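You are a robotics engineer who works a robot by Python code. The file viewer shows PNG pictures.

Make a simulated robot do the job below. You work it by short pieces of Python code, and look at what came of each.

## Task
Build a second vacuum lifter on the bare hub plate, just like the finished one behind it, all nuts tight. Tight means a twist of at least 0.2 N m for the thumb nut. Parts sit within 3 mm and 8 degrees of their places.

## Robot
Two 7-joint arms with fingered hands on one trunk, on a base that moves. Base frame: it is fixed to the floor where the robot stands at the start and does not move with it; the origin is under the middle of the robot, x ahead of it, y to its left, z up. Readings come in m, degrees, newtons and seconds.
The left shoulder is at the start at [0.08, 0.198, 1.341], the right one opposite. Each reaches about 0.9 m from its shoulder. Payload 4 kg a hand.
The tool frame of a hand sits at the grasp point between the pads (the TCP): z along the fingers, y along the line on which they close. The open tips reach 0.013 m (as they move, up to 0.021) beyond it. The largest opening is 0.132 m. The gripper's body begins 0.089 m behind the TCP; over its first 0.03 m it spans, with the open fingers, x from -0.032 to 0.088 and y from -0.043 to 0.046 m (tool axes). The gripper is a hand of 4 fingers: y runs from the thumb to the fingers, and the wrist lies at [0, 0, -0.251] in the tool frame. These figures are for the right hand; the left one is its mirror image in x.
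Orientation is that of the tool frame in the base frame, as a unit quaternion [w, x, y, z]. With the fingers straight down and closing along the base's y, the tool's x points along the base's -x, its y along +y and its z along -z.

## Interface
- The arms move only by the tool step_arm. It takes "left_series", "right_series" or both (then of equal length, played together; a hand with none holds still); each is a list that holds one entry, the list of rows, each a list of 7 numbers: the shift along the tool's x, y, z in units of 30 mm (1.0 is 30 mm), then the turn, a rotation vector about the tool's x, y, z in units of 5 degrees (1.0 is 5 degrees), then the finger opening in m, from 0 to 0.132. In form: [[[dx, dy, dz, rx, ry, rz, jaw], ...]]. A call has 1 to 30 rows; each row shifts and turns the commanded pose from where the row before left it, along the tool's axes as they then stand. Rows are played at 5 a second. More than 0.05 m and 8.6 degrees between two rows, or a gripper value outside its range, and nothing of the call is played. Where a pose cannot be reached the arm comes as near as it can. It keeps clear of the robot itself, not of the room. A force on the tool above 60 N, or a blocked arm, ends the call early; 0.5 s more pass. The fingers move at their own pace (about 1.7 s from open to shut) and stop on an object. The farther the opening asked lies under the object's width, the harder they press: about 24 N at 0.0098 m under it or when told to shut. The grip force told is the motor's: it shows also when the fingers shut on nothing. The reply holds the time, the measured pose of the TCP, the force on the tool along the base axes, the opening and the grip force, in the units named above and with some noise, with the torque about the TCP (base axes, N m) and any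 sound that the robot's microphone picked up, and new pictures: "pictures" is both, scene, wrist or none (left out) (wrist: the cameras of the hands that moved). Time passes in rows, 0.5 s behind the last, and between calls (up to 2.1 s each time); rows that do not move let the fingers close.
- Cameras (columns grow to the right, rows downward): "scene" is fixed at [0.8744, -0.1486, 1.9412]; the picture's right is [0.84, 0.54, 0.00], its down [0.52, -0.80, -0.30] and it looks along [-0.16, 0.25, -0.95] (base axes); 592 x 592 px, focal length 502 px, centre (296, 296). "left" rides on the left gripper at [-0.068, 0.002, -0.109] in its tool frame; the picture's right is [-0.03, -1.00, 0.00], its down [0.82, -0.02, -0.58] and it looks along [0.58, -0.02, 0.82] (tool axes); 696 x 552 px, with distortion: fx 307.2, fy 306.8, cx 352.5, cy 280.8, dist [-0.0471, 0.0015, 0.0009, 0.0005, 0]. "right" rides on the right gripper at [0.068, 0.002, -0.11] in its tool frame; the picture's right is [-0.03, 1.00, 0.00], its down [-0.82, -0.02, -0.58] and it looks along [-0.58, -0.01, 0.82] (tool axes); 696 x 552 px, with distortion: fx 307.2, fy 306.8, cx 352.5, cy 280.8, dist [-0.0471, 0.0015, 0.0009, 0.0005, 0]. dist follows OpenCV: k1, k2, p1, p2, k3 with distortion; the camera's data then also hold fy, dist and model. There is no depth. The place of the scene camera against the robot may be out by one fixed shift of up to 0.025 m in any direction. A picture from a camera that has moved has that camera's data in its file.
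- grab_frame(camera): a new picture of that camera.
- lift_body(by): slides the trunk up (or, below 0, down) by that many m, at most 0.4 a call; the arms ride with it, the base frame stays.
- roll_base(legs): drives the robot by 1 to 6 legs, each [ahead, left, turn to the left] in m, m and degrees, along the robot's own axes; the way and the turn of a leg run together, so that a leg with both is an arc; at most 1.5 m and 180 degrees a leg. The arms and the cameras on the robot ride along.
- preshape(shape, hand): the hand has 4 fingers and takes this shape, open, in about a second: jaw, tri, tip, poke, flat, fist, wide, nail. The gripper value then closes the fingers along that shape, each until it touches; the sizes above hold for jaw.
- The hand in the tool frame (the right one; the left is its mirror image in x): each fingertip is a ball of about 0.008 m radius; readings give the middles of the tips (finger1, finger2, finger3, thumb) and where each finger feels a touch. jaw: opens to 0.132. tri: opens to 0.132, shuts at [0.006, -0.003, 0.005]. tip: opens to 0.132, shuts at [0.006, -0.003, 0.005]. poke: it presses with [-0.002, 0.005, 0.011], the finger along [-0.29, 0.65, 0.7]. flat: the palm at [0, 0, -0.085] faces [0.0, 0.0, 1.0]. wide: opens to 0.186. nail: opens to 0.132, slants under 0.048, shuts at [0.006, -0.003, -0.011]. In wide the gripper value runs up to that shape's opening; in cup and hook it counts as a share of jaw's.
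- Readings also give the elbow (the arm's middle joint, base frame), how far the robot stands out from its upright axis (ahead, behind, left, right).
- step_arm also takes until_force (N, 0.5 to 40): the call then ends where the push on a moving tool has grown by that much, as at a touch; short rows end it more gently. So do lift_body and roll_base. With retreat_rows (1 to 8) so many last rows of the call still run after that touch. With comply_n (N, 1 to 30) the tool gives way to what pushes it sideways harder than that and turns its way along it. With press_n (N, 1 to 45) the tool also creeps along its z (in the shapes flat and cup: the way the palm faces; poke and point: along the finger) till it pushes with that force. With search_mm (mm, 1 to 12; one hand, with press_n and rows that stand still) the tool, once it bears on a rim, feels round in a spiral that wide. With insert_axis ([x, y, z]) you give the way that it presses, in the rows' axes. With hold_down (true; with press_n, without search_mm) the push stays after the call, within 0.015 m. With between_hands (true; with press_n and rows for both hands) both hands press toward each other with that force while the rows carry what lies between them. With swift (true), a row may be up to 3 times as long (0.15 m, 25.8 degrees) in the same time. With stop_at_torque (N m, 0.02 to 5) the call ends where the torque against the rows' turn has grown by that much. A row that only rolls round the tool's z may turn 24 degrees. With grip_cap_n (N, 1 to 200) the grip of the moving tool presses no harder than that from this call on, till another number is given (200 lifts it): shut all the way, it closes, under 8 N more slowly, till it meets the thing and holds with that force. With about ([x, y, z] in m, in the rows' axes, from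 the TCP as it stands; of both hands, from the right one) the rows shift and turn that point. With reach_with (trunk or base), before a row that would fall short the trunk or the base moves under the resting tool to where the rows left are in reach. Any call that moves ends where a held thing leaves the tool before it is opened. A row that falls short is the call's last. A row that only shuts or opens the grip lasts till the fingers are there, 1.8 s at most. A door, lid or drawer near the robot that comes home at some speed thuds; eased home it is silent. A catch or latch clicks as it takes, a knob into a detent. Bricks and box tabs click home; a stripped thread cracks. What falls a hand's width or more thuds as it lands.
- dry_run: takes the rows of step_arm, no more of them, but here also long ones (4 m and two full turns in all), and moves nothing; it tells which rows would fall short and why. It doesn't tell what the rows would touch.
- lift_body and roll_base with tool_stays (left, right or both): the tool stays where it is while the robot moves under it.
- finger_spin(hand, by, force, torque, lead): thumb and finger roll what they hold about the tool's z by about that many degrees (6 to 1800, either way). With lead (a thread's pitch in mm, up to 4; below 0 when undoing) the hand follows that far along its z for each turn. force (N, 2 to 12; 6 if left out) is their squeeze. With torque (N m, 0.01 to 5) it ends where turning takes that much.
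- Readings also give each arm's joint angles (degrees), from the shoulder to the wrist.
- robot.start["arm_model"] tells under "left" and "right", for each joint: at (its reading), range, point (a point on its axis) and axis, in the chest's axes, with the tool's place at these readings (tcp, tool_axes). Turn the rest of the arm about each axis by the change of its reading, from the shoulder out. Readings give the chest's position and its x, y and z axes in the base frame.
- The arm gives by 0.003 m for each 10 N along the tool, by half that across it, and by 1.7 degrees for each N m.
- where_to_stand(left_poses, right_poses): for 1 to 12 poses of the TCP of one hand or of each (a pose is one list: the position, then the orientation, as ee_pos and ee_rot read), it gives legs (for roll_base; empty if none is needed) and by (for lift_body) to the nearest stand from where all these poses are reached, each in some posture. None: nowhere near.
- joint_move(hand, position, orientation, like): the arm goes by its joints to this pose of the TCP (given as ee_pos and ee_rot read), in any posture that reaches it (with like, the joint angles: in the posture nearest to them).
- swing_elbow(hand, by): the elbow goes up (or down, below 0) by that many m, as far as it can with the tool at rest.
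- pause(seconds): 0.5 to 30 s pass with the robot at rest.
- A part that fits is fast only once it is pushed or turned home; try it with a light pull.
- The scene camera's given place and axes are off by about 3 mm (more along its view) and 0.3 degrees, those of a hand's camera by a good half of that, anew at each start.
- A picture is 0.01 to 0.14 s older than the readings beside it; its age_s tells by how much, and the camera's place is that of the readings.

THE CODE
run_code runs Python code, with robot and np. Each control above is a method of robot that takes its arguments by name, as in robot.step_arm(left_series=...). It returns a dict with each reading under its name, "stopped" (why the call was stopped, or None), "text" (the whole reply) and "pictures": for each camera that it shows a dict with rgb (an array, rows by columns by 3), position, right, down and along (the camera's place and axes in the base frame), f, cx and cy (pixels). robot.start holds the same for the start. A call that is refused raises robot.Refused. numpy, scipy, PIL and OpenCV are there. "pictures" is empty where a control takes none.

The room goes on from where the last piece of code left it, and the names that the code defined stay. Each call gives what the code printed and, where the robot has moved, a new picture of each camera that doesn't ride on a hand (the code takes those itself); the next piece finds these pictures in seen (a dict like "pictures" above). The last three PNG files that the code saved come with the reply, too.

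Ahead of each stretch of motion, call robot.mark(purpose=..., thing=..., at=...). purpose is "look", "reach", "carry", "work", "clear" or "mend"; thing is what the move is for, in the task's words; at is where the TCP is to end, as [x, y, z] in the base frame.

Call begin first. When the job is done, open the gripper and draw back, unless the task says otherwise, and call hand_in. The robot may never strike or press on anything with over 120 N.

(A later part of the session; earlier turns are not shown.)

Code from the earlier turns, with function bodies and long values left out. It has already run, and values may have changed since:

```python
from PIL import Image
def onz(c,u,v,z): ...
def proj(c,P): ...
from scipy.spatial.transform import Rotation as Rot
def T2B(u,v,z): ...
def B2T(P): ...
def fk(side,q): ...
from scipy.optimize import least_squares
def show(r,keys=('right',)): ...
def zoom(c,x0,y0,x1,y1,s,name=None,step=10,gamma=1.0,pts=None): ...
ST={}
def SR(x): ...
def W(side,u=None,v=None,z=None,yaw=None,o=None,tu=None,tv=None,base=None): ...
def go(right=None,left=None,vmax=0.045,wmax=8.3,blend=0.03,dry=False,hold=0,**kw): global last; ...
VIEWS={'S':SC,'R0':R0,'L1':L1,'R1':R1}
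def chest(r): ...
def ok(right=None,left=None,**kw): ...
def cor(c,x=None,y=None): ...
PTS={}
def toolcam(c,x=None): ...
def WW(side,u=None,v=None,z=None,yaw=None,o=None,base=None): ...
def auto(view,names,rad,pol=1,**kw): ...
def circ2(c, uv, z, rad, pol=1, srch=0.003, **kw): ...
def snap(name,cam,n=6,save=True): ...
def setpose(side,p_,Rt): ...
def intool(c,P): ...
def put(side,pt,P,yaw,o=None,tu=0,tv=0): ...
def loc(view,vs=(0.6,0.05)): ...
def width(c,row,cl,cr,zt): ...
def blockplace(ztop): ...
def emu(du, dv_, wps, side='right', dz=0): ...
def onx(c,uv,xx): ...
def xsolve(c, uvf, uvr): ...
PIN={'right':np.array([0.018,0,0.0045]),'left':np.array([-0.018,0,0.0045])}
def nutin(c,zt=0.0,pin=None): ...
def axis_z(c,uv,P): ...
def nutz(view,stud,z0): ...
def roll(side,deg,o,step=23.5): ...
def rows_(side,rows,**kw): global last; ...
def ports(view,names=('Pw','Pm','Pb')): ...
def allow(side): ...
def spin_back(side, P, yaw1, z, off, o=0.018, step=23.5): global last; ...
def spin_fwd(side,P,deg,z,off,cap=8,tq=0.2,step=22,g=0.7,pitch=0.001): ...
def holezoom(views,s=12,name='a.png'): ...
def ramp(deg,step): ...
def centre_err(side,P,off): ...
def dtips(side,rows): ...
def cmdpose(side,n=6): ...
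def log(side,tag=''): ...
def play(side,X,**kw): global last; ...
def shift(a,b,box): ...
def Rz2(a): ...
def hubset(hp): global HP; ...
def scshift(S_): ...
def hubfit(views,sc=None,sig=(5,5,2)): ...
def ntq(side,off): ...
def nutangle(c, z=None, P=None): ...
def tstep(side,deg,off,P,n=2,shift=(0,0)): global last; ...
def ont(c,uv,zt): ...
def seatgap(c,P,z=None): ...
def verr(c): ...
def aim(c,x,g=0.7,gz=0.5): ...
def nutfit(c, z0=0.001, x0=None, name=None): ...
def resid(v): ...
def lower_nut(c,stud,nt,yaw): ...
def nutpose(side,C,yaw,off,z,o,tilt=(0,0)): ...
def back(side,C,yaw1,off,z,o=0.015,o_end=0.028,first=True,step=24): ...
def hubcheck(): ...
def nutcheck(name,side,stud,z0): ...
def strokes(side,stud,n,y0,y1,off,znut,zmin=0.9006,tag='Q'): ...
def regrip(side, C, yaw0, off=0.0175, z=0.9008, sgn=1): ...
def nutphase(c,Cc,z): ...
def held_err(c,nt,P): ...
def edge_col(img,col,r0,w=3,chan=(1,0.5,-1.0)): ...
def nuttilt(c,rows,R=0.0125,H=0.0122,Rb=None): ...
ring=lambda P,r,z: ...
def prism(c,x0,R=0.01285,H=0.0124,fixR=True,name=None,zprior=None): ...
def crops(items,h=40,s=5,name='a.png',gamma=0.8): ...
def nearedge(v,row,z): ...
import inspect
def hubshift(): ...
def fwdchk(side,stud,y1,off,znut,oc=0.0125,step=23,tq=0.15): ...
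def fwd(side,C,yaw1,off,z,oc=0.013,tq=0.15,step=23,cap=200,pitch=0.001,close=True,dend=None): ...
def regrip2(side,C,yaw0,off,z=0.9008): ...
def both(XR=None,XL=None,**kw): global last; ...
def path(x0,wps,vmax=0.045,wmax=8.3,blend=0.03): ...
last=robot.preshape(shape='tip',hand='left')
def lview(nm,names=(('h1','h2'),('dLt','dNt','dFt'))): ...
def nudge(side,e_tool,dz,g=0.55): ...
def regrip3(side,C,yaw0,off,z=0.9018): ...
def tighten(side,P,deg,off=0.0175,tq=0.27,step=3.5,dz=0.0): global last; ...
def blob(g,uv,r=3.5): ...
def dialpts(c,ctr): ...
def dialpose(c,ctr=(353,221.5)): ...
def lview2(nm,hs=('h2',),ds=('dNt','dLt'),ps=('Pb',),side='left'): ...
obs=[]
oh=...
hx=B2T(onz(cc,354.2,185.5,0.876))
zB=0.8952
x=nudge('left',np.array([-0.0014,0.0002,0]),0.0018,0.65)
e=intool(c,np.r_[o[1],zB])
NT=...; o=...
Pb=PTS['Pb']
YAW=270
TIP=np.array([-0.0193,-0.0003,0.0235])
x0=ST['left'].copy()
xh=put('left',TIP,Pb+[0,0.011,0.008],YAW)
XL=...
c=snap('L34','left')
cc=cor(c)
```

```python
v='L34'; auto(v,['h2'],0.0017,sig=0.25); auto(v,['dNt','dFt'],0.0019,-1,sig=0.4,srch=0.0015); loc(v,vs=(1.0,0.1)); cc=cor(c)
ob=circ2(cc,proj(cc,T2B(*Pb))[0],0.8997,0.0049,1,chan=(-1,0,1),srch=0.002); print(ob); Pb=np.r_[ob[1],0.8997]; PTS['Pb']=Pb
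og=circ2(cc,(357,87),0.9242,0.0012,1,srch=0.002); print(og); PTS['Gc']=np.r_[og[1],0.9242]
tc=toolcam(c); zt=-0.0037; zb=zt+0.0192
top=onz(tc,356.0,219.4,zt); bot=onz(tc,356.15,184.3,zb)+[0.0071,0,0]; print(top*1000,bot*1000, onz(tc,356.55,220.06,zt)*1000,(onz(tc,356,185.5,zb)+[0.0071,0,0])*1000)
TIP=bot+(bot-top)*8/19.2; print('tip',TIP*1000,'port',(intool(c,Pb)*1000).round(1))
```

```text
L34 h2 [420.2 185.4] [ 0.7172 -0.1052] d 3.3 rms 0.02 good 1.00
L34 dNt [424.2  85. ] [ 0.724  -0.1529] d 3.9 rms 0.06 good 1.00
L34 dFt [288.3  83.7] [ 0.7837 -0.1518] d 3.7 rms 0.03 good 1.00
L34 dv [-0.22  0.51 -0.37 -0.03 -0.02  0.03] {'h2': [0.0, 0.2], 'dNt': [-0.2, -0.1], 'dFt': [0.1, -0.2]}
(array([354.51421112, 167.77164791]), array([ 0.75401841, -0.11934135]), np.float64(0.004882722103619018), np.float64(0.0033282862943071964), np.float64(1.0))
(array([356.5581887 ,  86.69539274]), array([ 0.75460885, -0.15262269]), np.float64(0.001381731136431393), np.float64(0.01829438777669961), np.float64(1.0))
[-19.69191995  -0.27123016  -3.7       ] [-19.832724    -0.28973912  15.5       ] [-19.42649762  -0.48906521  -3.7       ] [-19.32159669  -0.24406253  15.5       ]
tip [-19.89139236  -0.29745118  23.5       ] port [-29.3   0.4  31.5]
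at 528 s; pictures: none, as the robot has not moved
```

```python
x=put('left',TIP,Pb+[0,0,0.0045],YAW); x=aim(c,x,0.6,0.5)
r=play('left',path(ST['left'],[x],vmax=0.005)); log('left')
def lview3(nm,hs,ds,side='left',gauge=True):
    c=snap(nm,side,n=4,save=False)
    auto(nm,hs,0.0017,sig=0.25); auto(nm,ds,0.0019,-1,sig=0.4,srch=0.0015)
    if gauge: auto(nm,['Gc'],0.0013,1,sig=0.2)
    loc(nm,vs=(1.0,0.1)); Image.fromarray(c['rgb']).save('a.png'); return c
c=lview3('L35',[],['dNt','dFt']); e=intool(c,Pb)-TIP; print('port - tip',(e*1000).round(1))
```

```text
view-cmd [-0.  -0.9 -0.1]
t 528.9 stop None
 left T[ 0.7535 -0.0988  0.9264] rpy[ -0.2  -0.3 -90.1] F[-0.6  0.3 -1.3] M[ 0.02 -0.01  0.03] open 0.0148 grip 24.2 q[-11   1  35  79 114 155 125]
  | left joints allow a turn about the tool's z of: [320.0, -50.0]
   meas-cmd  [-0.4 -0.5 -0.6]
L35 dNt [424.3 108.9] [ 0.7237 -0.1529] d 3.9 rms 0.06 good 1.00
L35 dFt [290.4 107.7] [ 0.7834 -0.1518] d 3.7 rms 0.03 good 1.00
L35 Gc [358.1 118.4] [ 0.7541 -0.153 ] d 2.7 rms 0.02 good 1.00
L35 dv [-0.58  0.44 -0.05  0.02  0.01  0.01] {'dNt': [0.1, -0.1], 'dFt': [0.1, -0.2], 'Gc': [-0.0, 0.1]}
port - tip [-0.3 -0.2  4.3]
at 529 s; pictures: scene, a.png
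```

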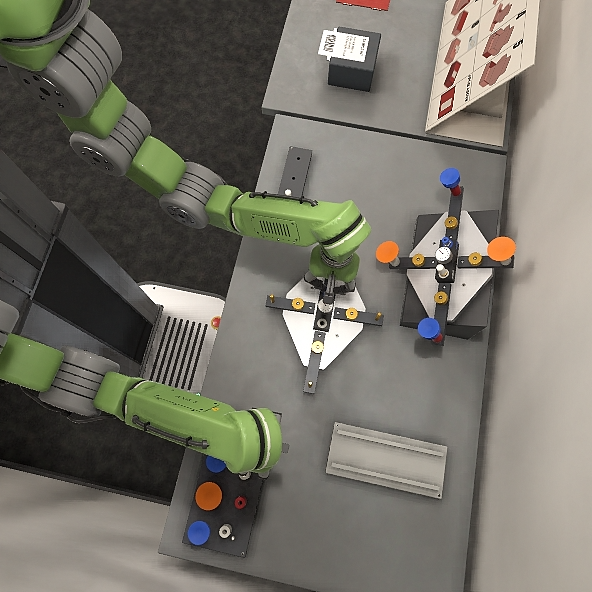

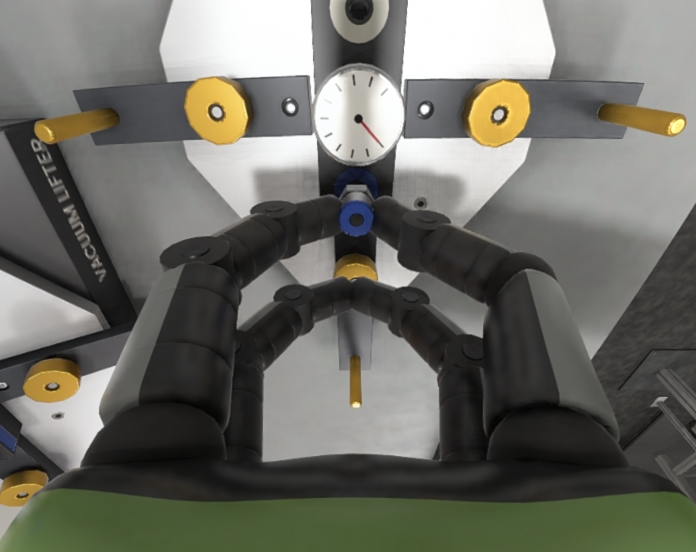

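```python
x=nudge('left',e,-0.0015,0.5); X=[x]+[W('left',z=x[2]-0.002*i,base=x) for i in range(1,8)]
r=play('left',X,until_force=4.0); print(r.get('left_touch'))
c=lview3('L36',[],['dNt','dFt']); e=intool(c,Pb)-TIP; print('port - tip',(e*1000).round(1)); zoom(c,300,150,410,260,8,'b.png',gamma=0.7)
```

```text
t 531.3 stop stopped in row 8 (left hand): the force on the tool changed by as much as was asked; the commanded pose now lies on the row's line, as far along as the tool got
 left T[ 0.7544 -0.0989  0.9148] rpy[ -0.1  -0.3 -90.1] F[0.4 0.3 1.3] M[-0.05  0.01  0.01] open 0.0148 grip 23.6 q[-11   2  31  81 117 151 128]
  | left joints allow a turn about the tool's z of: [320.0, -50.0] | heard: snap | stopped in row 8 (left hand): the force on the tool changed by as much as was asked; the commanded pose now lies on the row's line, as far along as the tool got
[[-0.0192, 0.006, 0.0026], None, None, [-0.019, -0.0073, 0.0029]]
L36 dNt [430.8 111.3] [ 0.7238 -0.1537] d 3.9 rms 0.06 good 1.00
L36 dFt [285.  109.8] [ 0.784  -0.1527] d 3.8 rms 0.03 good 1.00
L36 Gc [358.9 124.5] [ 0.7543 -0.1531] d 2.8 rms 0.00 good 1.00
L36 dv [-0.32 -0.34  1.08 -0.2   0.03  0.02] {'dNt': [0.1, 0.9], 'dFt': [0.2, 0.9], 'Gc': [-0.1, -0.3]}
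port - tip [-0.4 -0.2 -8.9]
at 531 s; pictures: scene, a.png, b.png
```

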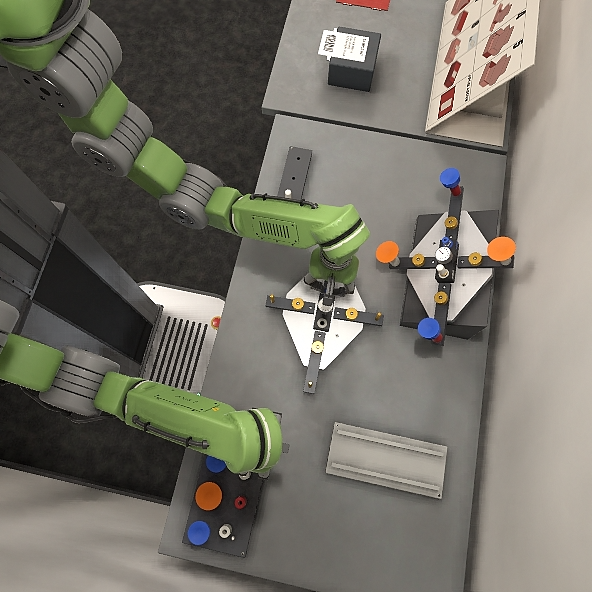

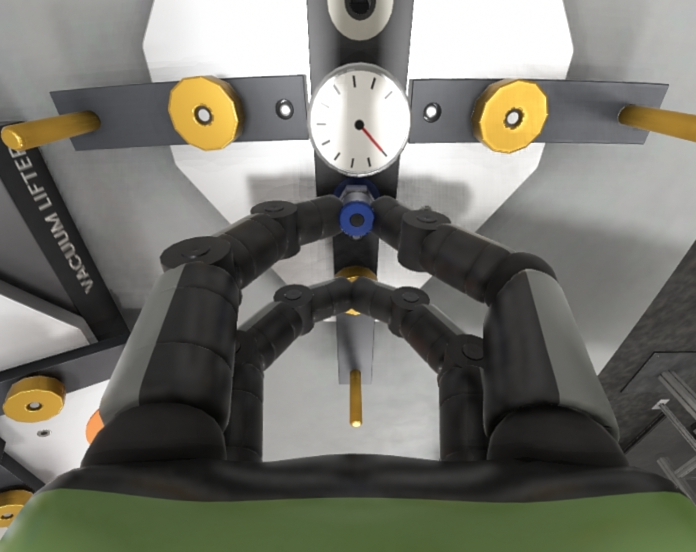

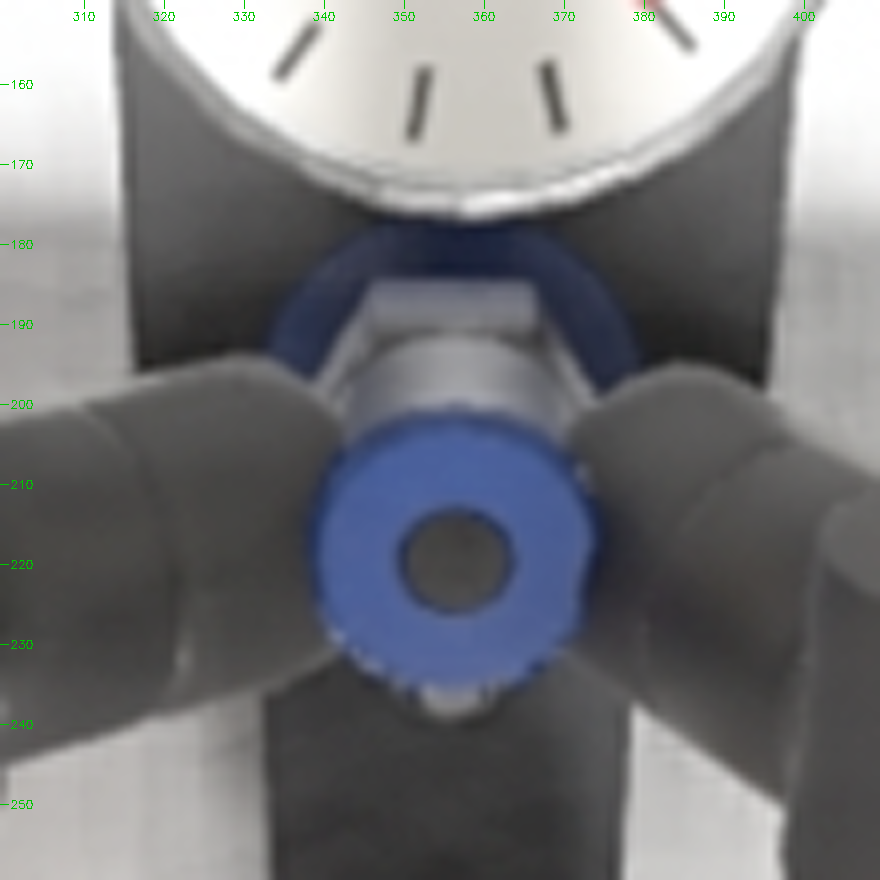

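```python
Si=PTS['Si']; hov=put('left',PIN['left'],Si+[0,0,0.016],89,0.026)
robot.mark(purpose='reach',thing='silencer',at=T2B(*put('left',PIN['left'],Si+[0,0,-0.010],89)[:3]).tolist())
x0=WW('left',o=0.022); x1=WW('left',z=0.926,base=x0,o=0.024); x2=WW('left',z=0.945,base=x1)
XL=[x0,x0,x1,x2]+path(x2,[WW('left',z=0.965,base=x2,o=0.026,yaw=262),WW('left',z=0.965,base=hov,yaw=97),hov],blend=0.025,vmax=0.035,wmax=15)
both(None,XL,dry=True)
r=both(None,XL,swift=True); log('left'); c=snap('L40','left'); hubshift()
```

```text
19 ['every row is in reach']
t 535.2 stop None
 left T[0.6613 0.0232 0.9649] rpy[  0.2   0.  150.2] F[ 0.4 -0.7  0.2] M[ 0.    0.   -0.03] open 0.0258 grip 0.1 q[  7 -42  85  69 123 145  -5]
  | left hand out of reach, approached as far as the arm can: row 14 (row 14: the arm would meet the robot's body; short by 0.011 m and 8.0 degrees) | left joints allow a turn about the tool's z of: [10.0, -190.0]
   meas-cmd  [ 41.6 -58.5  38.3]
   pins shift px [0.26, 0.11, 8.32, 0.35]
at 535 s; pictures: scene, L40.png
```

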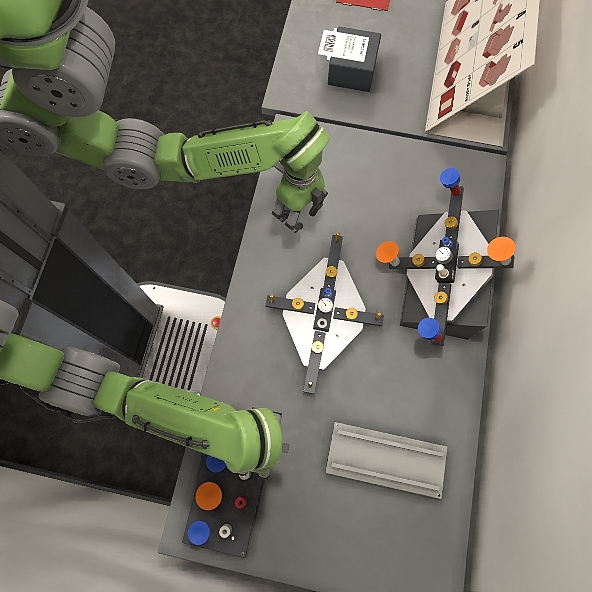

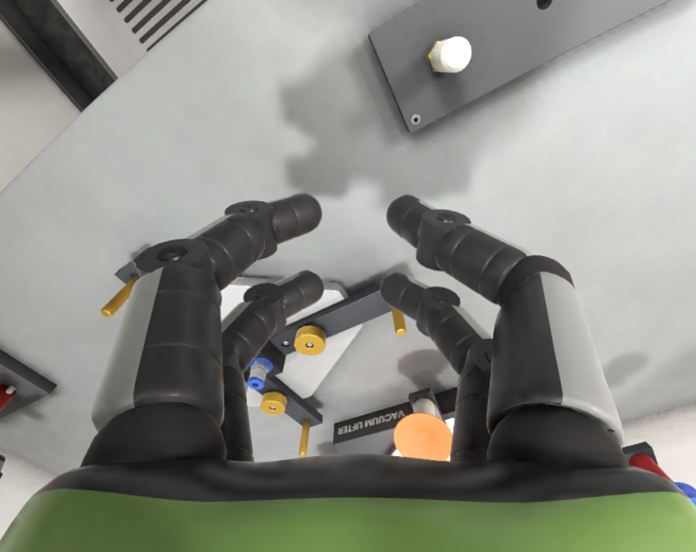

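```python
ST['left'][3]=150; print(setpose('left',*cmdpose('left',6))); print(last['left_elbow'],B2T(last['left_elbow']))
c=VIEWS['L40']; cc=cor(c)
for yaw in (89,149,209):
    hov=put('left',PIN['left'],Si+[0,0,0.016],yaw,0.026); xg=put('left',PIN['left'],Si+[0,0,-0.010],yaw,0.026)
    ok(left=[WW('left',z=0.96,base=hov),hov,xg],vmax=0.03)
zoom(c,415,25,490,90,10,'a.png',gamma=0.9)
```

```text
[  0.6628   0.0239   0.9643 149.9981  -0.0134   0.0052   0.026 ]
[0.3458, 0.1206, 1.1397] [ 0.36603095 -0.0119727   1.1397    ]
11 ['every row is in reach']
6 ['every row is in reach']
11 ['every row is in reach']
at 535 s; pictures: scene, a.png
```

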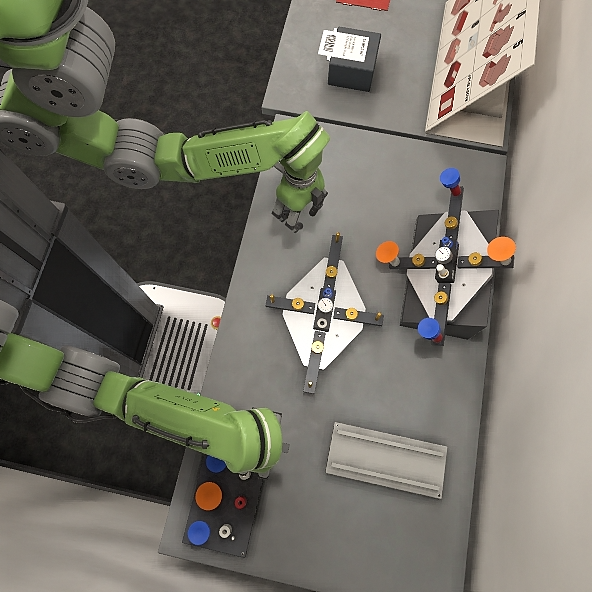

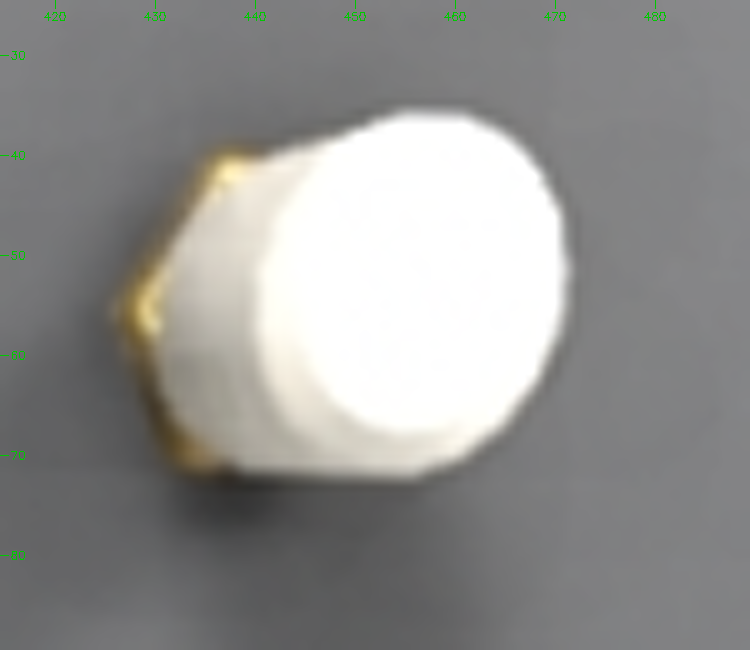

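```python
hov=put('left',PIN['left'],Si+[0,0,0.016],89,0.026)
wp=[WW('left',z=0.957,base=hov,yaw=100),hov]
if ok(left=wp,vmax=0.02,wmax=7):
    r=go(left=wp,vmax=0.02,wmax=7); log('left'); c=snap('L41','left'); zoom(c,300,150,410,250,8,'a.png',gamma=1.0)
```

```text
11 ['every row is in reach']
t 536.5 stop stopped in row 3 (left hand): the arm was blocked (arm near the robot's body); the commanded pose is now the measured one
 left T[0.6606 0.0265 0.9638] rpy[  0.2  -0.1 147.9] F[-0.6 -0.1  1. ] M[ 0.02 -0.02 -0.01] open 0.0258 grip 0.0 q[  8 -40  82  72 118 151 -12]
  | left joints allow a turn about the tool's z of: [20.0, -190.0] | stops so far: 1 | stopped in row 3 (left hand): the arm was blocked (arm near the robot's body); the commanded pose is now the measured one
  err mm left [0. 0. 0.] rows 11
   meas-cmd  [-0.3 -0.4  0.7]
at 536 s; pictures: scene, L41.png, a.png
```

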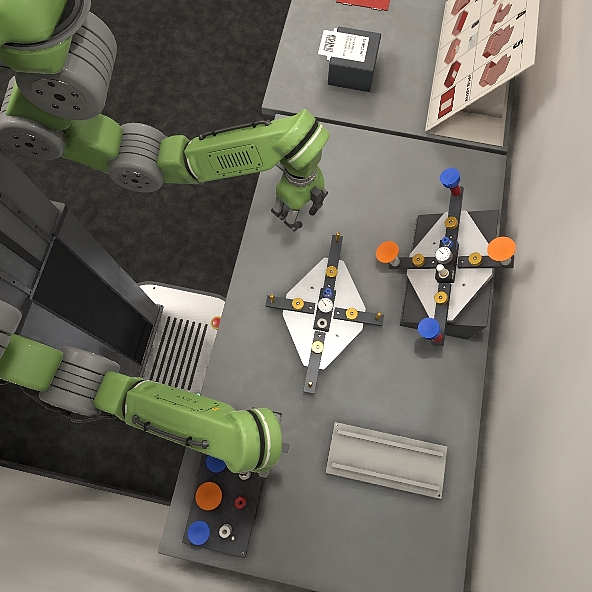

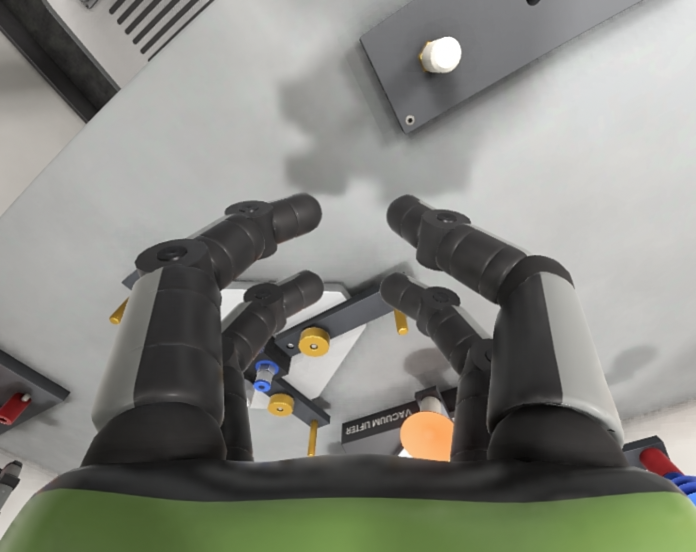

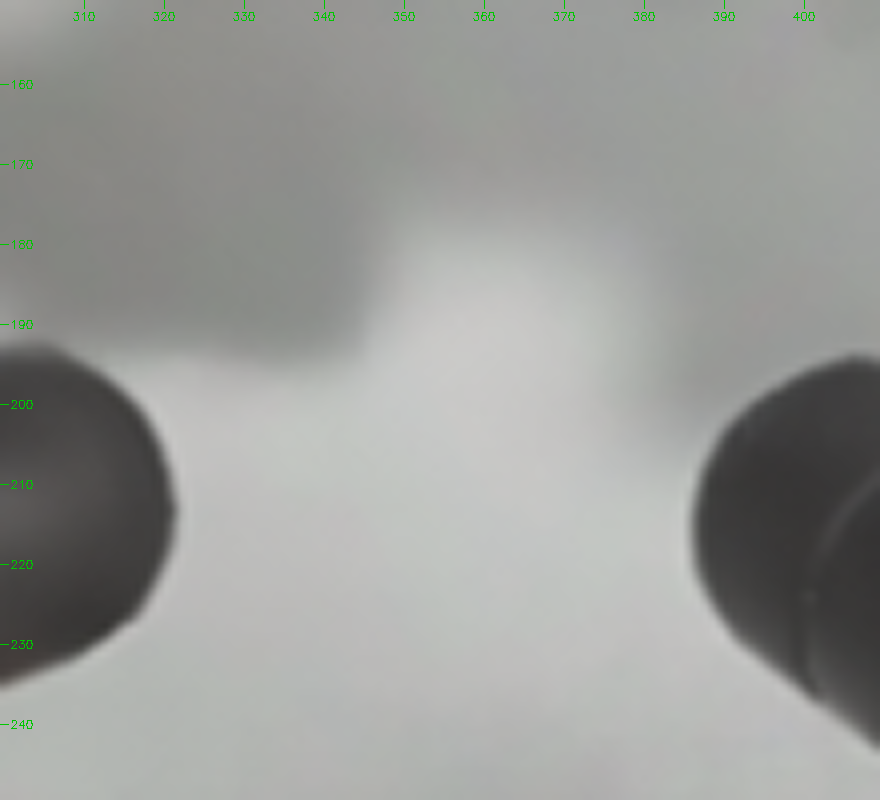

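```python
ST['left'][3]=148; ST['left'][6]=0.026; print(setpose('left',*cmdpose('left',6)))
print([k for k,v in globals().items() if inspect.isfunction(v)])
print(last['text'])
print(robot.start['arm_model']['left'])
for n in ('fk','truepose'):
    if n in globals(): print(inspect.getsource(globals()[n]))
```

```text
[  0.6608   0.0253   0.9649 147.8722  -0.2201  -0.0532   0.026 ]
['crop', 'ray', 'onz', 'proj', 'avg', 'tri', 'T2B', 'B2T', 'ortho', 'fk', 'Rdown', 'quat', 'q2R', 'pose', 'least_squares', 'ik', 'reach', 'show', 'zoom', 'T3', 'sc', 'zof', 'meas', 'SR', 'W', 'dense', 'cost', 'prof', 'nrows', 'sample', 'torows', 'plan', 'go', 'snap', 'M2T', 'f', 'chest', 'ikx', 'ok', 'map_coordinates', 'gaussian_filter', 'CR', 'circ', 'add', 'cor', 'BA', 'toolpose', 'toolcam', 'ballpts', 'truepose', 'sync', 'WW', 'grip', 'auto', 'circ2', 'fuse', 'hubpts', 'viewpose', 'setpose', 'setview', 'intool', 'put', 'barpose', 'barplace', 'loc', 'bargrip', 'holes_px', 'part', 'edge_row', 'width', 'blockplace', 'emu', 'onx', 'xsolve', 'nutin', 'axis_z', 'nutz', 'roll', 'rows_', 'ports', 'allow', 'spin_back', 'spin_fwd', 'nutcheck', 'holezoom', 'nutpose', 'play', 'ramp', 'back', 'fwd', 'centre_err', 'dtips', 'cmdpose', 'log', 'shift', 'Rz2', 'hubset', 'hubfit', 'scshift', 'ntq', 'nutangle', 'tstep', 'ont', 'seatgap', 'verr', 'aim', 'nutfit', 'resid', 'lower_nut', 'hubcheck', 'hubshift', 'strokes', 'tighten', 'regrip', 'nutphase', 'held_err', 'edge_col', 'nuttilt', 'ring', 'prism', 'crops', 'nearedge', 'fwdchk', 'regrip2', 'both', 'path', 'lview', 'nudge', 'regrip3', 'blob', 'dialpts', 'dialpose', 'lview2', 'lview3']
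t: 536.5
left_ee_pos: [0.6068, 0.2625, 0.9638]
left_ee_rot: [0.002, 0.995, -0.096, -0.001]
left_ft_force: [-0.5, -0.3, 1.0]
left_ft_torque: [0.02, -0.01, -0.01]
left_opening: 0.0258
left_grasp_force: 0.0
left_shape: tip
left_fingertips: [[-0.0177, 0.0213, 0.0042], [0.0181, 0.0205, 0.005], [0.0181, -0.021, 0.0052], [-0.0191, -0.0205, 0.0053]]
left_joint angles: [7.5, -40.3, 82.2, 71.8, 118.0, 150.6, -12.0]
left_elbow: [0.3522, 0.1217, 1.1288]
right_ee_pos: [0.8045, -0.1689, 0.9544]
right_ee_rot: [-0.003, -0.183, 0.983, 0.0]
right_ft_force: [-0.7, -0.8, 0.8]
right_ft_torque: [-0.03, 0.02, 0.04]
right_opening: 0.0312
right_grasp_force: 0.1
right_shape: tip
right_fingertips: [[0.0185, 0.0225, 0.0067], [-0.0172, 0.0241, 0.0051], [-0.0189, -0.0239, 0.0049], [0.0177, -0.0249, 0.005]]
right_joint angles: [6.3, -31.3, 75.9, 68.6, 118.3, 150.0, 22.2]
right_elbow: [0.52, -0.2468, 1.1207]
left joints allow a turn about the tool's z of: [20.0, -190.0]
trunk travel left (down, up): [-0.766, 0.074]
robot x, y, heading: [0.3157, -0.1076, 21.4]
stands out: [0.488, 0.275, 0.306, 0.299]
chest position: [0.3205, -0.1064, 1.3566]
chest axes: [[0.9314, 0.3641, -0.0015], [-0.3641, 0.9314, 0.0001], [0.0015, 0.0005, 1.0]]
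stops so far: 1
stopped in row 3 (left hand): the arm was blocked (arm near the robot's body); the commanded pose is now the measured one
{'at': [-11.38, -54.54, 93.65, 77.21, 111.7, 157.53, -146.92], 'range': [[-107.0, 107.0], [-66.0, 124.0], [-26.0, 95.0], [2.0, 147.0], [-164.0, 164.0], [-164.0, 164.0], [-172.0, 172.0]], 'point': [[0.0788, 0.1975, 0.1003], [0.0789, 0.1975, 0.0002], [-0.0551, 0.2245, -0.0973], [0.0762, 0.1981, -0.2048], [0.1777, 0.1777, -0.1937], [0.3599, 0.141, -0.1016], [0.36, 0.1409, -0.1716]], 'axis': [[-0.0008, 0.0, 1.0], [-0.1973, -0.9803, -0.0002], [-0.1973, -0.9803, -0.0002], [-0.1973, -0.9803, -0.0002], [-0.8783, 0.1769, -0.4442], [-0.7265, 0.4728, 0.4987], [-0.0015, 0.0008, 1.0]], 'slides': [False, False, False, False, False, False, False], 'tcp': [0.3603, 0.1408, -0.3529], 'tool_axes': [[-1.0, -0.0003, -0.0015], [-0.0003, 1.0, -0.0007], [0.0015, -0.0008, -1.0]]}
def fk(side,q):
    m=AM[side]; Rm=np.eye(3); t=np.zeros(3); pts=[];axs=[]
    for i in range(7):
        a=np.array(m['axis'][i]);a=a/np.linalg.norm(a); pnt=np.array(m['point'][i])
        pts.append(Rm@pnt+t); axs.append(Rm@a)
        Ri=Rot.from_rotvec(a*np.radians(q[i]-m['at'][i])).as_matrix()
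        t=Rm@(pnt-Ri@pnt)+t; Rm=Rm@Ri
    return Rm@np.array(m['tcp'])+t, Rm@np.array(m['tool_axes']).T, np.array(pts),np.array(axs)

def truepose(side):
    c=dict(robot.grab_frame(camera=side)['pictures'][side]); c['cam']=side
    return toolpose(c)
at 536 s; pictures: scene
```

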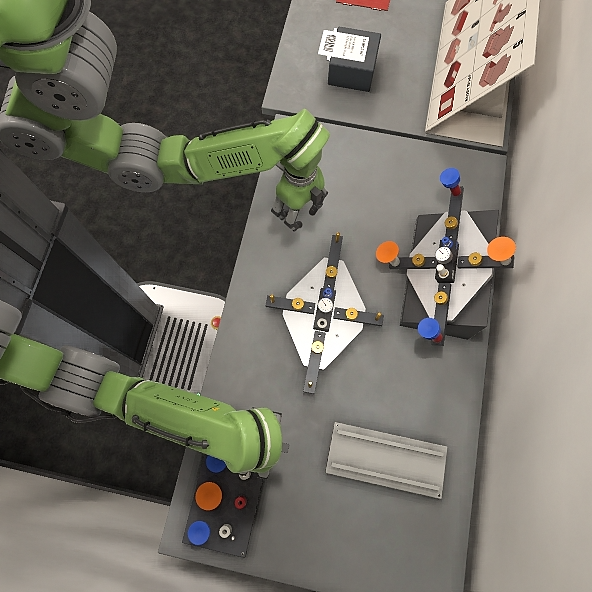

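```python
def iksol(side,x,q2,q0):
    cp=np.array(last['chest position']); ca=np.array(last['chest axes']).T
    pt=ca.T@(T2B(*x[:3])-cp); Rt=ca.T@SR(x)
    def f(q):
        p_,R_,_,_=fk(side,q); return np.r_[(p_-pt)*1000,np.degrees(Rot.from_matrix(R_.T@Rt).as_rotvec()),(q[1]-q2)*0.3]
    s=least_squares(f,q0); return s.x,abs(s.fun[:6]).max()
q0=np.array(last['left_joint angles']); cp=np.array(last['chest position']); ca=np.array(last['chest axes']).T
hj=put('left',PIN['left'],Si+[0,0,0.040],89,0.026)
for q2 in (-30,-20,-10,0,10):
    q,e=iksol('left',hj,q2,q0); pts=fk('left',q)[2]; print(q2,q.round(0),round(e,2),'j3',pts[2].round(3),'j4',pts[3].round(3))
print('now',fk('left',q0)[2][2:4].round(3))
q,e=iksol('left',hj,-8,q0)
for a in np.linspace(0,1,7):
    p_,R_,_,_=fk('left',q0+(q-q0)*a); print(B2T(ca@p_+cp).round(3),np.degrees(np.arccos(-R_[2,2])).round(1))
```

```text
-30 [  19.  -32.   58.   95.   90.  180. -110.] 0.17 j3 [-0.006  0.168 -0.142] j4 [ 0.094  0.203 -0.278]
-20 [  19.  -31.   55.   97.   90.  180. -110.] 0.97 j3 [-0.003  0.169 -0.143] j4 [ 0.092  0.202 -0.282]
-10 [  19.  -30.   52.  100.   90.  180. -110.] 1.92 j3 [-0.001  0.17  -0.145] j4 [ 0.09   0.201 -0.288]
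0 [  19.  -28.   48.  104.   90.  180. -110.] 3.13 j3 [ 0.004  0.171 -0.148] j4 [ 0.088  0.201 -0.294]
10 [  19.  -26.   41.  110.   90.  180. -110.] 4.77 j3 [ 0.01   0.174 -0.151] j4 [ 0.085  0.199 -0.304]
now [[-0.029  0.183 -0.128]
 [ 0.109  0.201 -0.229]]
[0.66  0.026 0.966] 0.3
[0.651 0.037 0.962] 0.4
[0.644 0.047 0.958] 0.6
[0.636 0.057 0.955] 0.5
[0.63  0.066 0.952] 0.4
[0.625 0.074 0.95 ] 1.1
[0.62  0.082 0.949] 2.4
at 536 s; pictures: none, as the robot has not moved
```

```python
def iks(side,x,q0,dz=0,du=0,j6=155):
    cp=np.array(last['chest position'])+[0,0,dz]+T2B(du,0,0); ca=np.array(last['chest axes']).T
    pt=ca.T@(T2B(*x[:3])-cp); Rt=ca.T@SR(x)
    def f(q):
        p_,R_,_,_=fk(side,q); return np.r_[(p_-pt)*1000,np.degrees(Rot.from_matrix(R_.T@Rt).as_rotvec()),(q[5]-j6)*0.3]
    s=least_squares(f,q0); return s.x.round(0),round(abs(s.fun[:6]).max(),1),fk(side,s.x)[2][2].round(3)
for q in ([28,-27,60,80,120,148,-29],[29,-28,60,81,119,149,-29],[7,-42,85,69,123,145,-5],[7.5,-40.3,82.2,71.8,118,150,0]): print(q,fk('left',q)[2][2].round(3))
qr=np.array(last['right_joint angles']); print(fk('right',qr)[2][2].round(3))
for dz in (0,0.035,0.07):
    print('dz',dz)
    for nm,x in (('sil hov 89',hj),('sil grasp 89',put('left',PIN['left'],Si+[0,0,-0.01],89)),('sil hov 149',put('left',PIN['left'],Si+[0,0,0.03],149)),('Pw',put('left',PIN['left'],PTS['Pw']+[0,0,0.03],90))):
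        print('  ',nm,iks('left',x,q0,dz))
    for nm,x in (('cup1',WW('right',0.61,-0.434,0.93,0)),('cup2',WW('right',0.61,-0.50,0.93,0)),('cup3',WW('right',0.61,-0.565,0.93,0)),('cup4',WW('right',0.61,-0.632,0.93,0)),('far',WW('right',0.867,-0.15,0.96,0)),('left',WW('right',0.751,0.014,0.97,0)),('near',WW('right',0.641,-0.154,0.96,0))):
        print('  ',nm,iks('right',x,qr,dz,j6=155 if nm[0]=='c' or nm=='near' else 125))
```

```text
[28, -27, 60, 80, 120, 148, -29] [ 0.012  0.162 -0.149]
[29, -28, 60, 81, 119, 149, -29] [ 0.01   0.159 -0.148]
[7, -42, 85, 69, 123, 145, -5] [-0.033  0.184 -0.125]
[7.5, -40.3, 82.2, 71.8, 118, 150, 0] [-0.029  0.183 -0.128]
[-0.008 -0.188 -0.143]
dz 0
   sil hov 89 (array([ 19., -40.,  71.,  85., 114., 155., -86.]), np.float64(0.0), array([-0.024,  0.162, -0.128]))
   sil grasp 89 (array([ 19., -25.,  41., 100., 114., 155., -86.]), np.float64(0.0), array([ 0.011,  0.174, -0.152]))
   sil hov 149 (array([ 20., -34.,  65.,  84., 114., 155., -27.]), np.float64(0.0), array([-0.009,  0.166, -0.139]))
   Pw (array([-24.,  10.,  31.,  75., 114., 155., -42.]), np.float64(0.0), array([ 0.105,  0.186, -0.165]))
   cup1 (array([  5., -41.,  60.,  96., 114., 155.,  19.]), np.float64(0.0), array([-0.03 , -0.188, -0.127]))
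   cup2 (array([ 18., -38.,  60.,  93., 114., 155.,   6.]), np.float64(0.0), array([-0.02 , -0.165, -0.132]))
   cup3 (array([ 30., -33.,  60.,  88., 114., 155.,  -6.]), np.float64(0.0), array([ 0.001, -0.153, -0.141]))
   cup4 (array([ 39., -23.,  57.,  82., 114., 155., -15.]), np.float64(0.0), array([ 0.028, -0.155, -0.154]))
   far (array([-26.,  43.,  20.,  37., 136., 125.,  73.]), np.float64(0.0), array([ 0.182, -0.147, -0.122]))
   left (array([-46.,  44.,  23.,  34., 136., 125.,  92.]), np.float64(0.0), array([ 0.16 , -0.114, -0.121]))
   near (array([-40., -16.,  65.,  66., 114., 155.,  65.]), np.float64(0.0), array([ 0.044, -0.227, -0.161]))
dz 0.035
   sil hov 89 (array([ 19., -31.,  51.,  95., 114., 155., -86.]), np.float64(0.0), array([-0.002,  0.17 , -0.144]))
   sil grasp 89 (array([ 19.,  -1.,  -8., 124., 114., 155., -86.]), np.float64(0.0), array([ 0.076,  0.197, -0.168]))
   sil hov 149 (array([ 20., -23.,  44.,  95., 114., 155., -27.]), np.float64(0.0), array([ 0.016,  0.175, -0.154]))
   Pw (array([-24.,  29., -12.,  97., 116., 152., -40.]), np.float64(0.3), array([ 0.153,  0.164, -0.147]))
   cup1 (array([  5., -28.,  37., 107., 114., 155.,  19.]), np.float64(0.0), array([-0.001, -0.191, -0.148]))
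   cup2 (array([ 18., -26.,  37., 105., 114., 155.,   6.]), np.float64(0.0), array([ 0.009, -0.174, -0.15 ]))
   cup3 (array([ 30., -21.,  37., 100., 114., 155.,  -6.]), np.float64(0.0), array([ 0.026, -0.167, -0.156]))
   cup4 (array([ 39., -12.,  33.,  95., 114., 155., -15.]), np.float64(0.0), array([ 0.052, -0.175, -0.164]))
   far (array([-26.,  56., -12.,  55., 138., 122.,  74.]), np.float64(0.1), array([ 0.204, -0.136, -0.094]))
   left (array([-46.,  57., -12.,  55., 137., 124.,  93.]), np.float64(0.0), array([ 0.177, -0.097, -0.091]))
   near (array([-40.,  -8.,  45.,  79., 114., 155.,  65.]), np.float64(0.0), array([ 0.06 , -0.213, -0.166]))
dz 0.07
   sil hov 89 (array([ 19., -16.,  22., 109., 114., 155., -86.]), np.float64(0.0), array([ 0.035,  0.182, -0.161]))
   sil grasp 89 (array([ 19.,   1., -12., 120., 123., 144., -77.]), np.float64(1.9), array([ 0.082,  0.199, -0.168]))
   sil hov 149 (array([ 20.,  -5.,   6., 114., 114., 155., -27.]), np.float64(0.0), array([ 0.065,  0.192, -0.167]))
   Pw (array([-24.,  28., -12.,  92., 126., 141., -30.]), np.float64(1.4), array([ 0.151,  0.165, -0.148]))
   cup1 (array([  5.,  -3., -12., 130., 115., 154.,  20.]), np.float64(0.4), array([ 0.069, -0.197, -0.167]))
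   cup2 (array([ 18.,  -1., -12., 128., 115., 154.,   7.]), np.float64(0.3), array([ 0.076, -0.196, -0.168]))
   cup3 (array([ 30.,   3., -12., 123., 115., 154.,  -4.]), np.float64(0.3), array([ 0.087, -0.202, -0.167]))
   cup4 (array([ 39.,  10., -12., 116., 117., 152., -13.]), np.float64(0.5), array([ 0.101, -0.215, -0.165]))
   far (array([-26.,  55., -12.,  50., 143., 113.,  79.]), np.float64(0.4), array([ 0.203, -0.137, -0.095]))
   left (array([-46.,  56., -12.,  50., 142., 114.,  98.]), np.float64(0.3), array([ 0.176, -0.097, -0.093]))
   near (array([-40.,   5.,  14.,  96., 114., 155.,  65.]), np.float64(0.0), array([ 0.091, -0.188, -0.167]))
at 536 s; pictures: none, as the robot has not moved
```

```python
robot.mark(purpose='reach',thing='silencer (trunk up to give the elbow room)',at=T2B(*put('left',PIN['left'],Si+[0,0,-0.010],89)[:3]).tolist())
last=robot.lift_body(by=0.03,tool_stays='both'); show(last,('left','right')); print(last['chest position'])
for s in ('left','right'): print(setpose(s,*cmdpose(s,4)))
hov=put('left',PIN['left'],Si+[0,0,0.016],89,0.026)
wp=[WW('left',z=0.945,base=hov,yaw=100),hov]
ok(left=wp,vmax=0.02,wmax=7)
```

```text
t 538.5 stop None
 left T[0.6608 0.026  0.9644] rpy[  0.2  -0.1 147.9] F[ 0.3 -0.1  0.7] M[-0.01 -0.02  0.01] open 0.0258 grip 0.1 q[  8 -40  81  71 121 147  -9]
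 right T[ 0.6895 -0.4473  0.9543] rpy[ 0.1  0.3 -0. ] F[-0.9 -0.9  0.1] M[ 0.02  0.02 -0.01] open 0.0312 grip 0.2 q[  6 -32  76  68 122 146  25]
  | right hand out of reach, approached as far as the arm can: row 1 | stops so far: 1
[0.3205, -0.106, 1.3659]
[  0.6608   0.0254   0.9646 147.8722  -0.2319   0.0357   0.026 ]
[ 0.6894 -0.4474  0.9541  0.0308  0.117   0.2235  0.032 ]
11 ['every row is in reach']
at 539 s; pictures: scene
```

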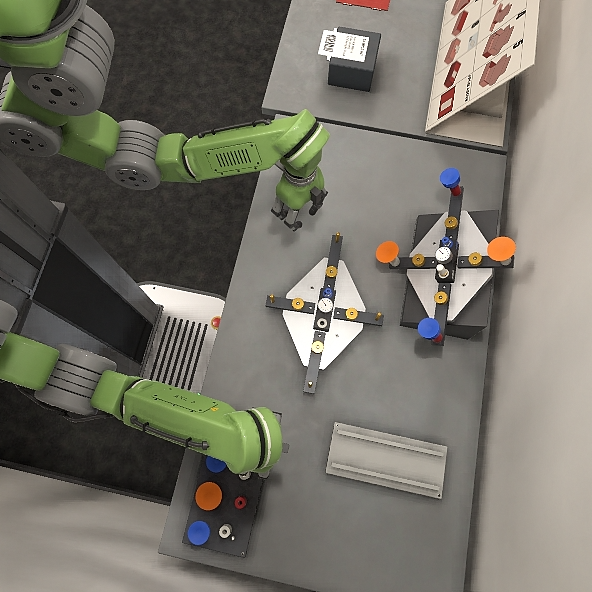

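```python
last=robot.lift_body(by=0.02); show(last,('left','right')); print(last['chest position'])
for s in ('left','right'): print(setpose(s,*cmdpose(s,4)))
q0=np.array(last['left_joint angles']); cp,ca=chest(last)
hov=put('left',PIN['left'],Si+[0,0,0.022],89,0.026)
q,e,j3=iks('left',hov,q0,j6=150); print(q,e,j3)
for a in np.linspace(0,1,7):
    p_,R_,pts,_=fk('left',q0+(q-q0)*a); print(B2T(ca@p_+cp).round(3),np.degrees(np.arccos(-R_[2,2])).round(1),pts[2].round(3))
```

```text
t 539.5 stop None
 left T[0.6608 0.0254 0.9842] rpy[  0.2  -0.1 147.9] F[-0.5 -1.1  0.1] M[-0.02  0.02  0.01] open 0.0258 grip 0.2 q[  8 -41  82  71 121 147  -9]
 right T[ 0.69   -0.4494  0.9729] rpy[ 0.1  0.3 -0. ] F[0.2 0.2 0.4] M[-0.02 -0.02  0.02] open 0.0312 grip 0.1 q[  6 -32  76  67 122 146  26]
  | stops so far: 1
[0.322, -0.1062, 1.3854]
[  0.6608   0.0254   0.9846 147.8722  -0.2319   0.0357   0.026 ]
[ 0.6894 -0.4474  0.9741  0.0308  0.117   0.2235  0.032 ]
[ 19. -31.  50.  95. 118. 150. -82.] 0.0 [-0.002  0.169 -0.144]
[0.661 0.026 0.984] 0.2 [-0.03   0.183 -0.127]
[0.656 0.036 0.975] 0.1 [-0.025  0.18  -0.13 ]
[0.65  0.046 0.965] 0.1 [-0.021  0.177 -0.133]
[0.644 0.056 0.957] 0.2 [-0.017  0.175 -0.136]
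[0.637 0.065 0.948] 0.3 [-0.012  0.173 -0.139]
[0.629 0.074 0.941] 0.4 [-0.008  0.171 -0.141]
[0.621 0.082 0.934] 0.5 [-0.003  0.169 -0.144]
at 540 s; pictures: scene
```

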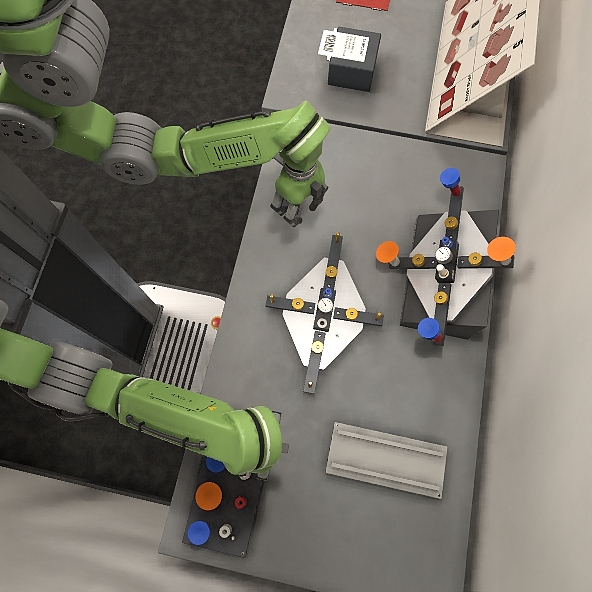

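```python
def jmove(side,x,like):
    global last
    qq=Rot.from_matrix(SR(x)).as_quat(); 
    last=robot.joint_move(hand=side,position=[float(a) for a in T2B(*x[:3])],orientation=[float(qq[3]),float(qq[0]),float(qq[1]),float(qq[2])],like=[float(a) for a in like])
    o=ST[side][6]; ST[side]=x.copy(); ST[side][6]=o; show(last,(side,)); print(setpose(side,*cmdpose(side,4)),last['chest position'])
q,e,j3=iks('left',hov,q0,j6=158); print(q,e,j3)
jmove('left',hov,q); log('left'); c=snap('L42','left'); zoom(c,300,150,410,250,8,'a.png',gamma=1.0)
```

```text
[ 19. -25.  39. 102. 111. 158. -89.] 0.0 [ 0.013  0.175 -0.153]
t 540.4 stop stopped (left hand): the arm was blocked (arm near the robot's body); the commanded pose is now the measured one
 left T[0.6604 0.0273 0.9835] rpy[  0.4  -0.1 147. ] F[-0.6  0.2  0.7] M[-0.01 -0.04 -0.01] open 0.0258 grip 0.0 q[  8 -41  82  71 122 146 -10]
  | stops so far: 2 | stopped (left hand): the arm was blocked (arm near the robot's body); the commanded pose is now the measured one
[  0.6605   0.0272   0.9828 146.9185  -0.239    0.0769   0.026 ] [0.322, -0.1063, 1.3855]
   meas-cmd  [-0.2  0.6 -0.2]
at 540 s; pictures: scene, L42.png, a.png
```

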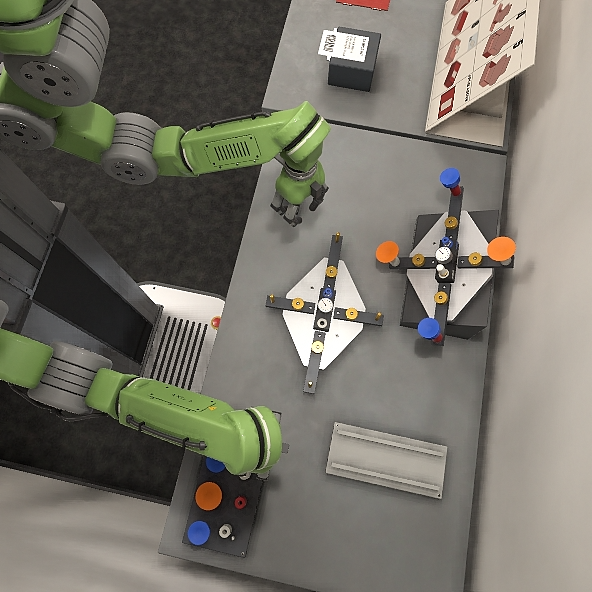

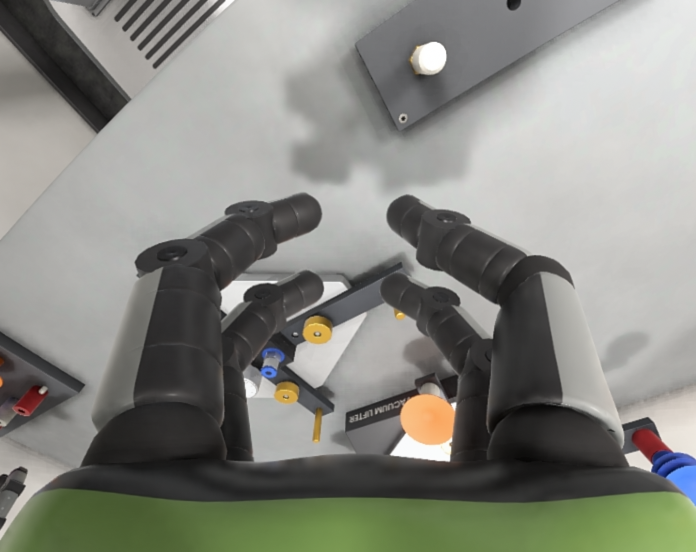

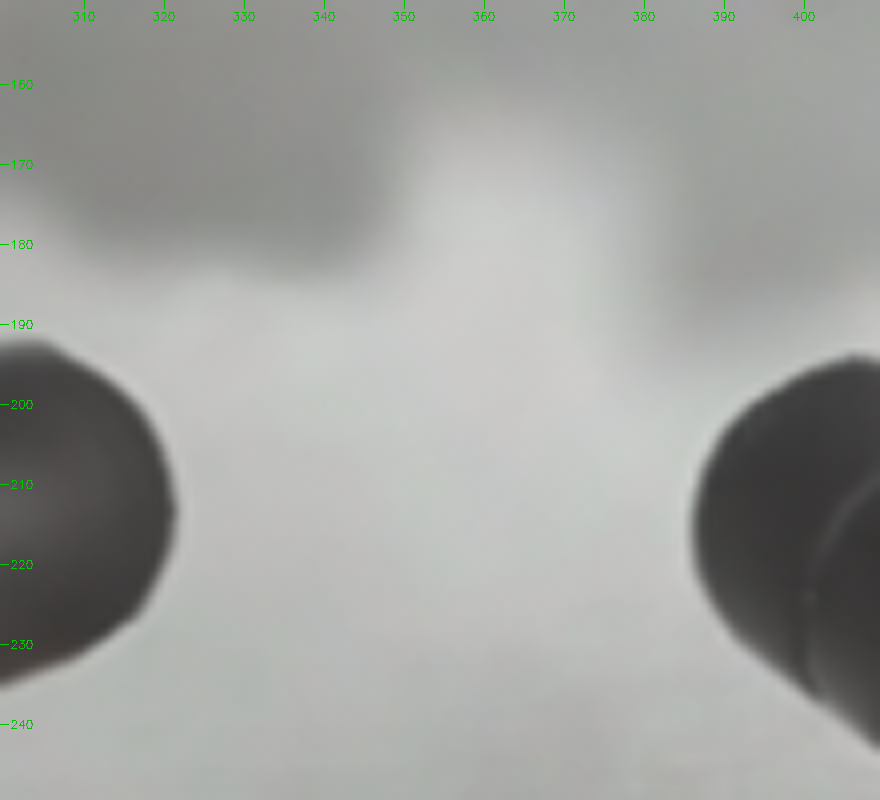

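```python
q0=np.array(last['left_joint angles']); cp,ca=chest(last)
xm=WW('left',0.668,0.026,0.936,118,0.026)
q,e,j3=iks('left',xm,q0,j6=157); print(q,e,j3)
for a in np.linspace(0,1,5):
    p_,R_,pts,_=fk('left',q0+(q-q0)*a); print(B2T(ca@p_+cp).round(3),np.degrees(np.arccos(-R_[2,2])).round(1),pts[2].round(3))
jmove('left',xm,q)
```

```text
[  7. -19.  42.  94. 112. 157. -47.] 0.0 [ 0.024  0.19  -0.158]
[0.661 0.027 0.982] 0.2 [-0.029  0.183 -0.127]
code187:5: RuntimeWarning: invalid value encountered in arccos
  p_,R_,pts,_=fk('left',q0+(q-q0)*a); print(B2T(ca@p_+cp).round(3),np.degrees(np.arccos(-R_[2,2])).round(1),pts[2].round(3))
[0.663 0.027 0.969] nan [-0.017  0.185 -0.137]
[0.666 0.027 0.958] 0.2 [-0.004  0.187 -0.145]
[0.67  0.027 0.948] 0.6 [ 0.01   0.189 -0.153]
[0.673 0.026 0.941] 0.9 [ 0.025  0.191 -0.159]
t 541.9 stop None
 left T[0.668  0.0267 0.9363] rpy[  0.2  -0.2 117.9] F[0.4 0.3 1.2] M[ 0.02 -0.02 -0.01] open 0.0258 grip 0.1 q[  7 -34  70  75 122 145 -37]
  | stops so far: 2
[  0.6679   0.026    0.9358 118.0065   0.       0.       0.026 ] [0.3206, -0.106, 1.3636]
at 542 s; pictures: scene
```

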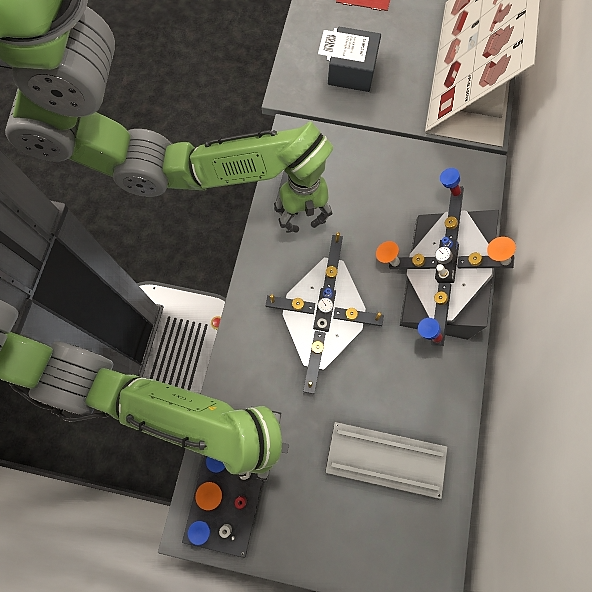

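```python
print(setpose('right',*cmdpose('right',4)))
hov=put('left',PIN['left'],Si+[0,0,0.018],89,0.026)
for du in (0,-0.01,-0.02,-0.03,-0.05):
    for yaw in (89,149):
        h_=put('left',PIN['left'],Si+[du,0,0.018],yaw,0.026); print(du,yaw,end=' '); ok(left=[h_],vmax=0.015,wmax=5)
q0=np.array(last['left_joint angles'])
for j6 in (145,152,160): print(iks('left',ST['left'],q0,j6=j6),iks('left',hov,q0,j6=j6))
```

```text
[ 0.6894 -0.4478  0.9741  0.0083  0.0902  0.2339  0.032 ]
0 89 8 ['every row is in reach']
0 149 8 ['every row is in reach']
-0.01 89 8 ['every row is in reach']
-0.01 149 8 ['every row is in reach']
-0.02 89 8 ['every row is in reach']
-0.02 149 8 ['every row is in reach']
-0.03 89 9 ['every row is in reach']
-0.03 149 8 ['every row is in reach']
-0.05 89 10 ['every row is in reach']
-0.05 149 9 ['every row is in reach']
(array([  7., -34.,  70.,  75., 122., 145., -37.]), np.float64(0.0), array([-0.014,  0.186, -0.139])) (array([ 19., -40.,  67.,  85., 122., 145., -78.]), np.float64(0.0), array([-0.023,  0.162, -0.129]))
(array([  7., -29.,  61.,  82., 116., 152., -43.]), np.float64(0.0), array([-0.002,  0.187, -0.147])) (array([ 19., -35.,  58.,  91., 117., 152., -84.]), np.float64(0.0), array([-0.011,  0.166, -0.138]))
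(array([  7., -24.,  53.,  88., 109., 160., -50.]), np.float64(0.0), array([ 0.011,  0.189, -0.153])) (array([ 19., -29.,  50.,  97., 109., 160., -91.]), np.float64(0.0), array([ 0.001,  0.171, -0.146]))
at 542 s; pictures: scene
```

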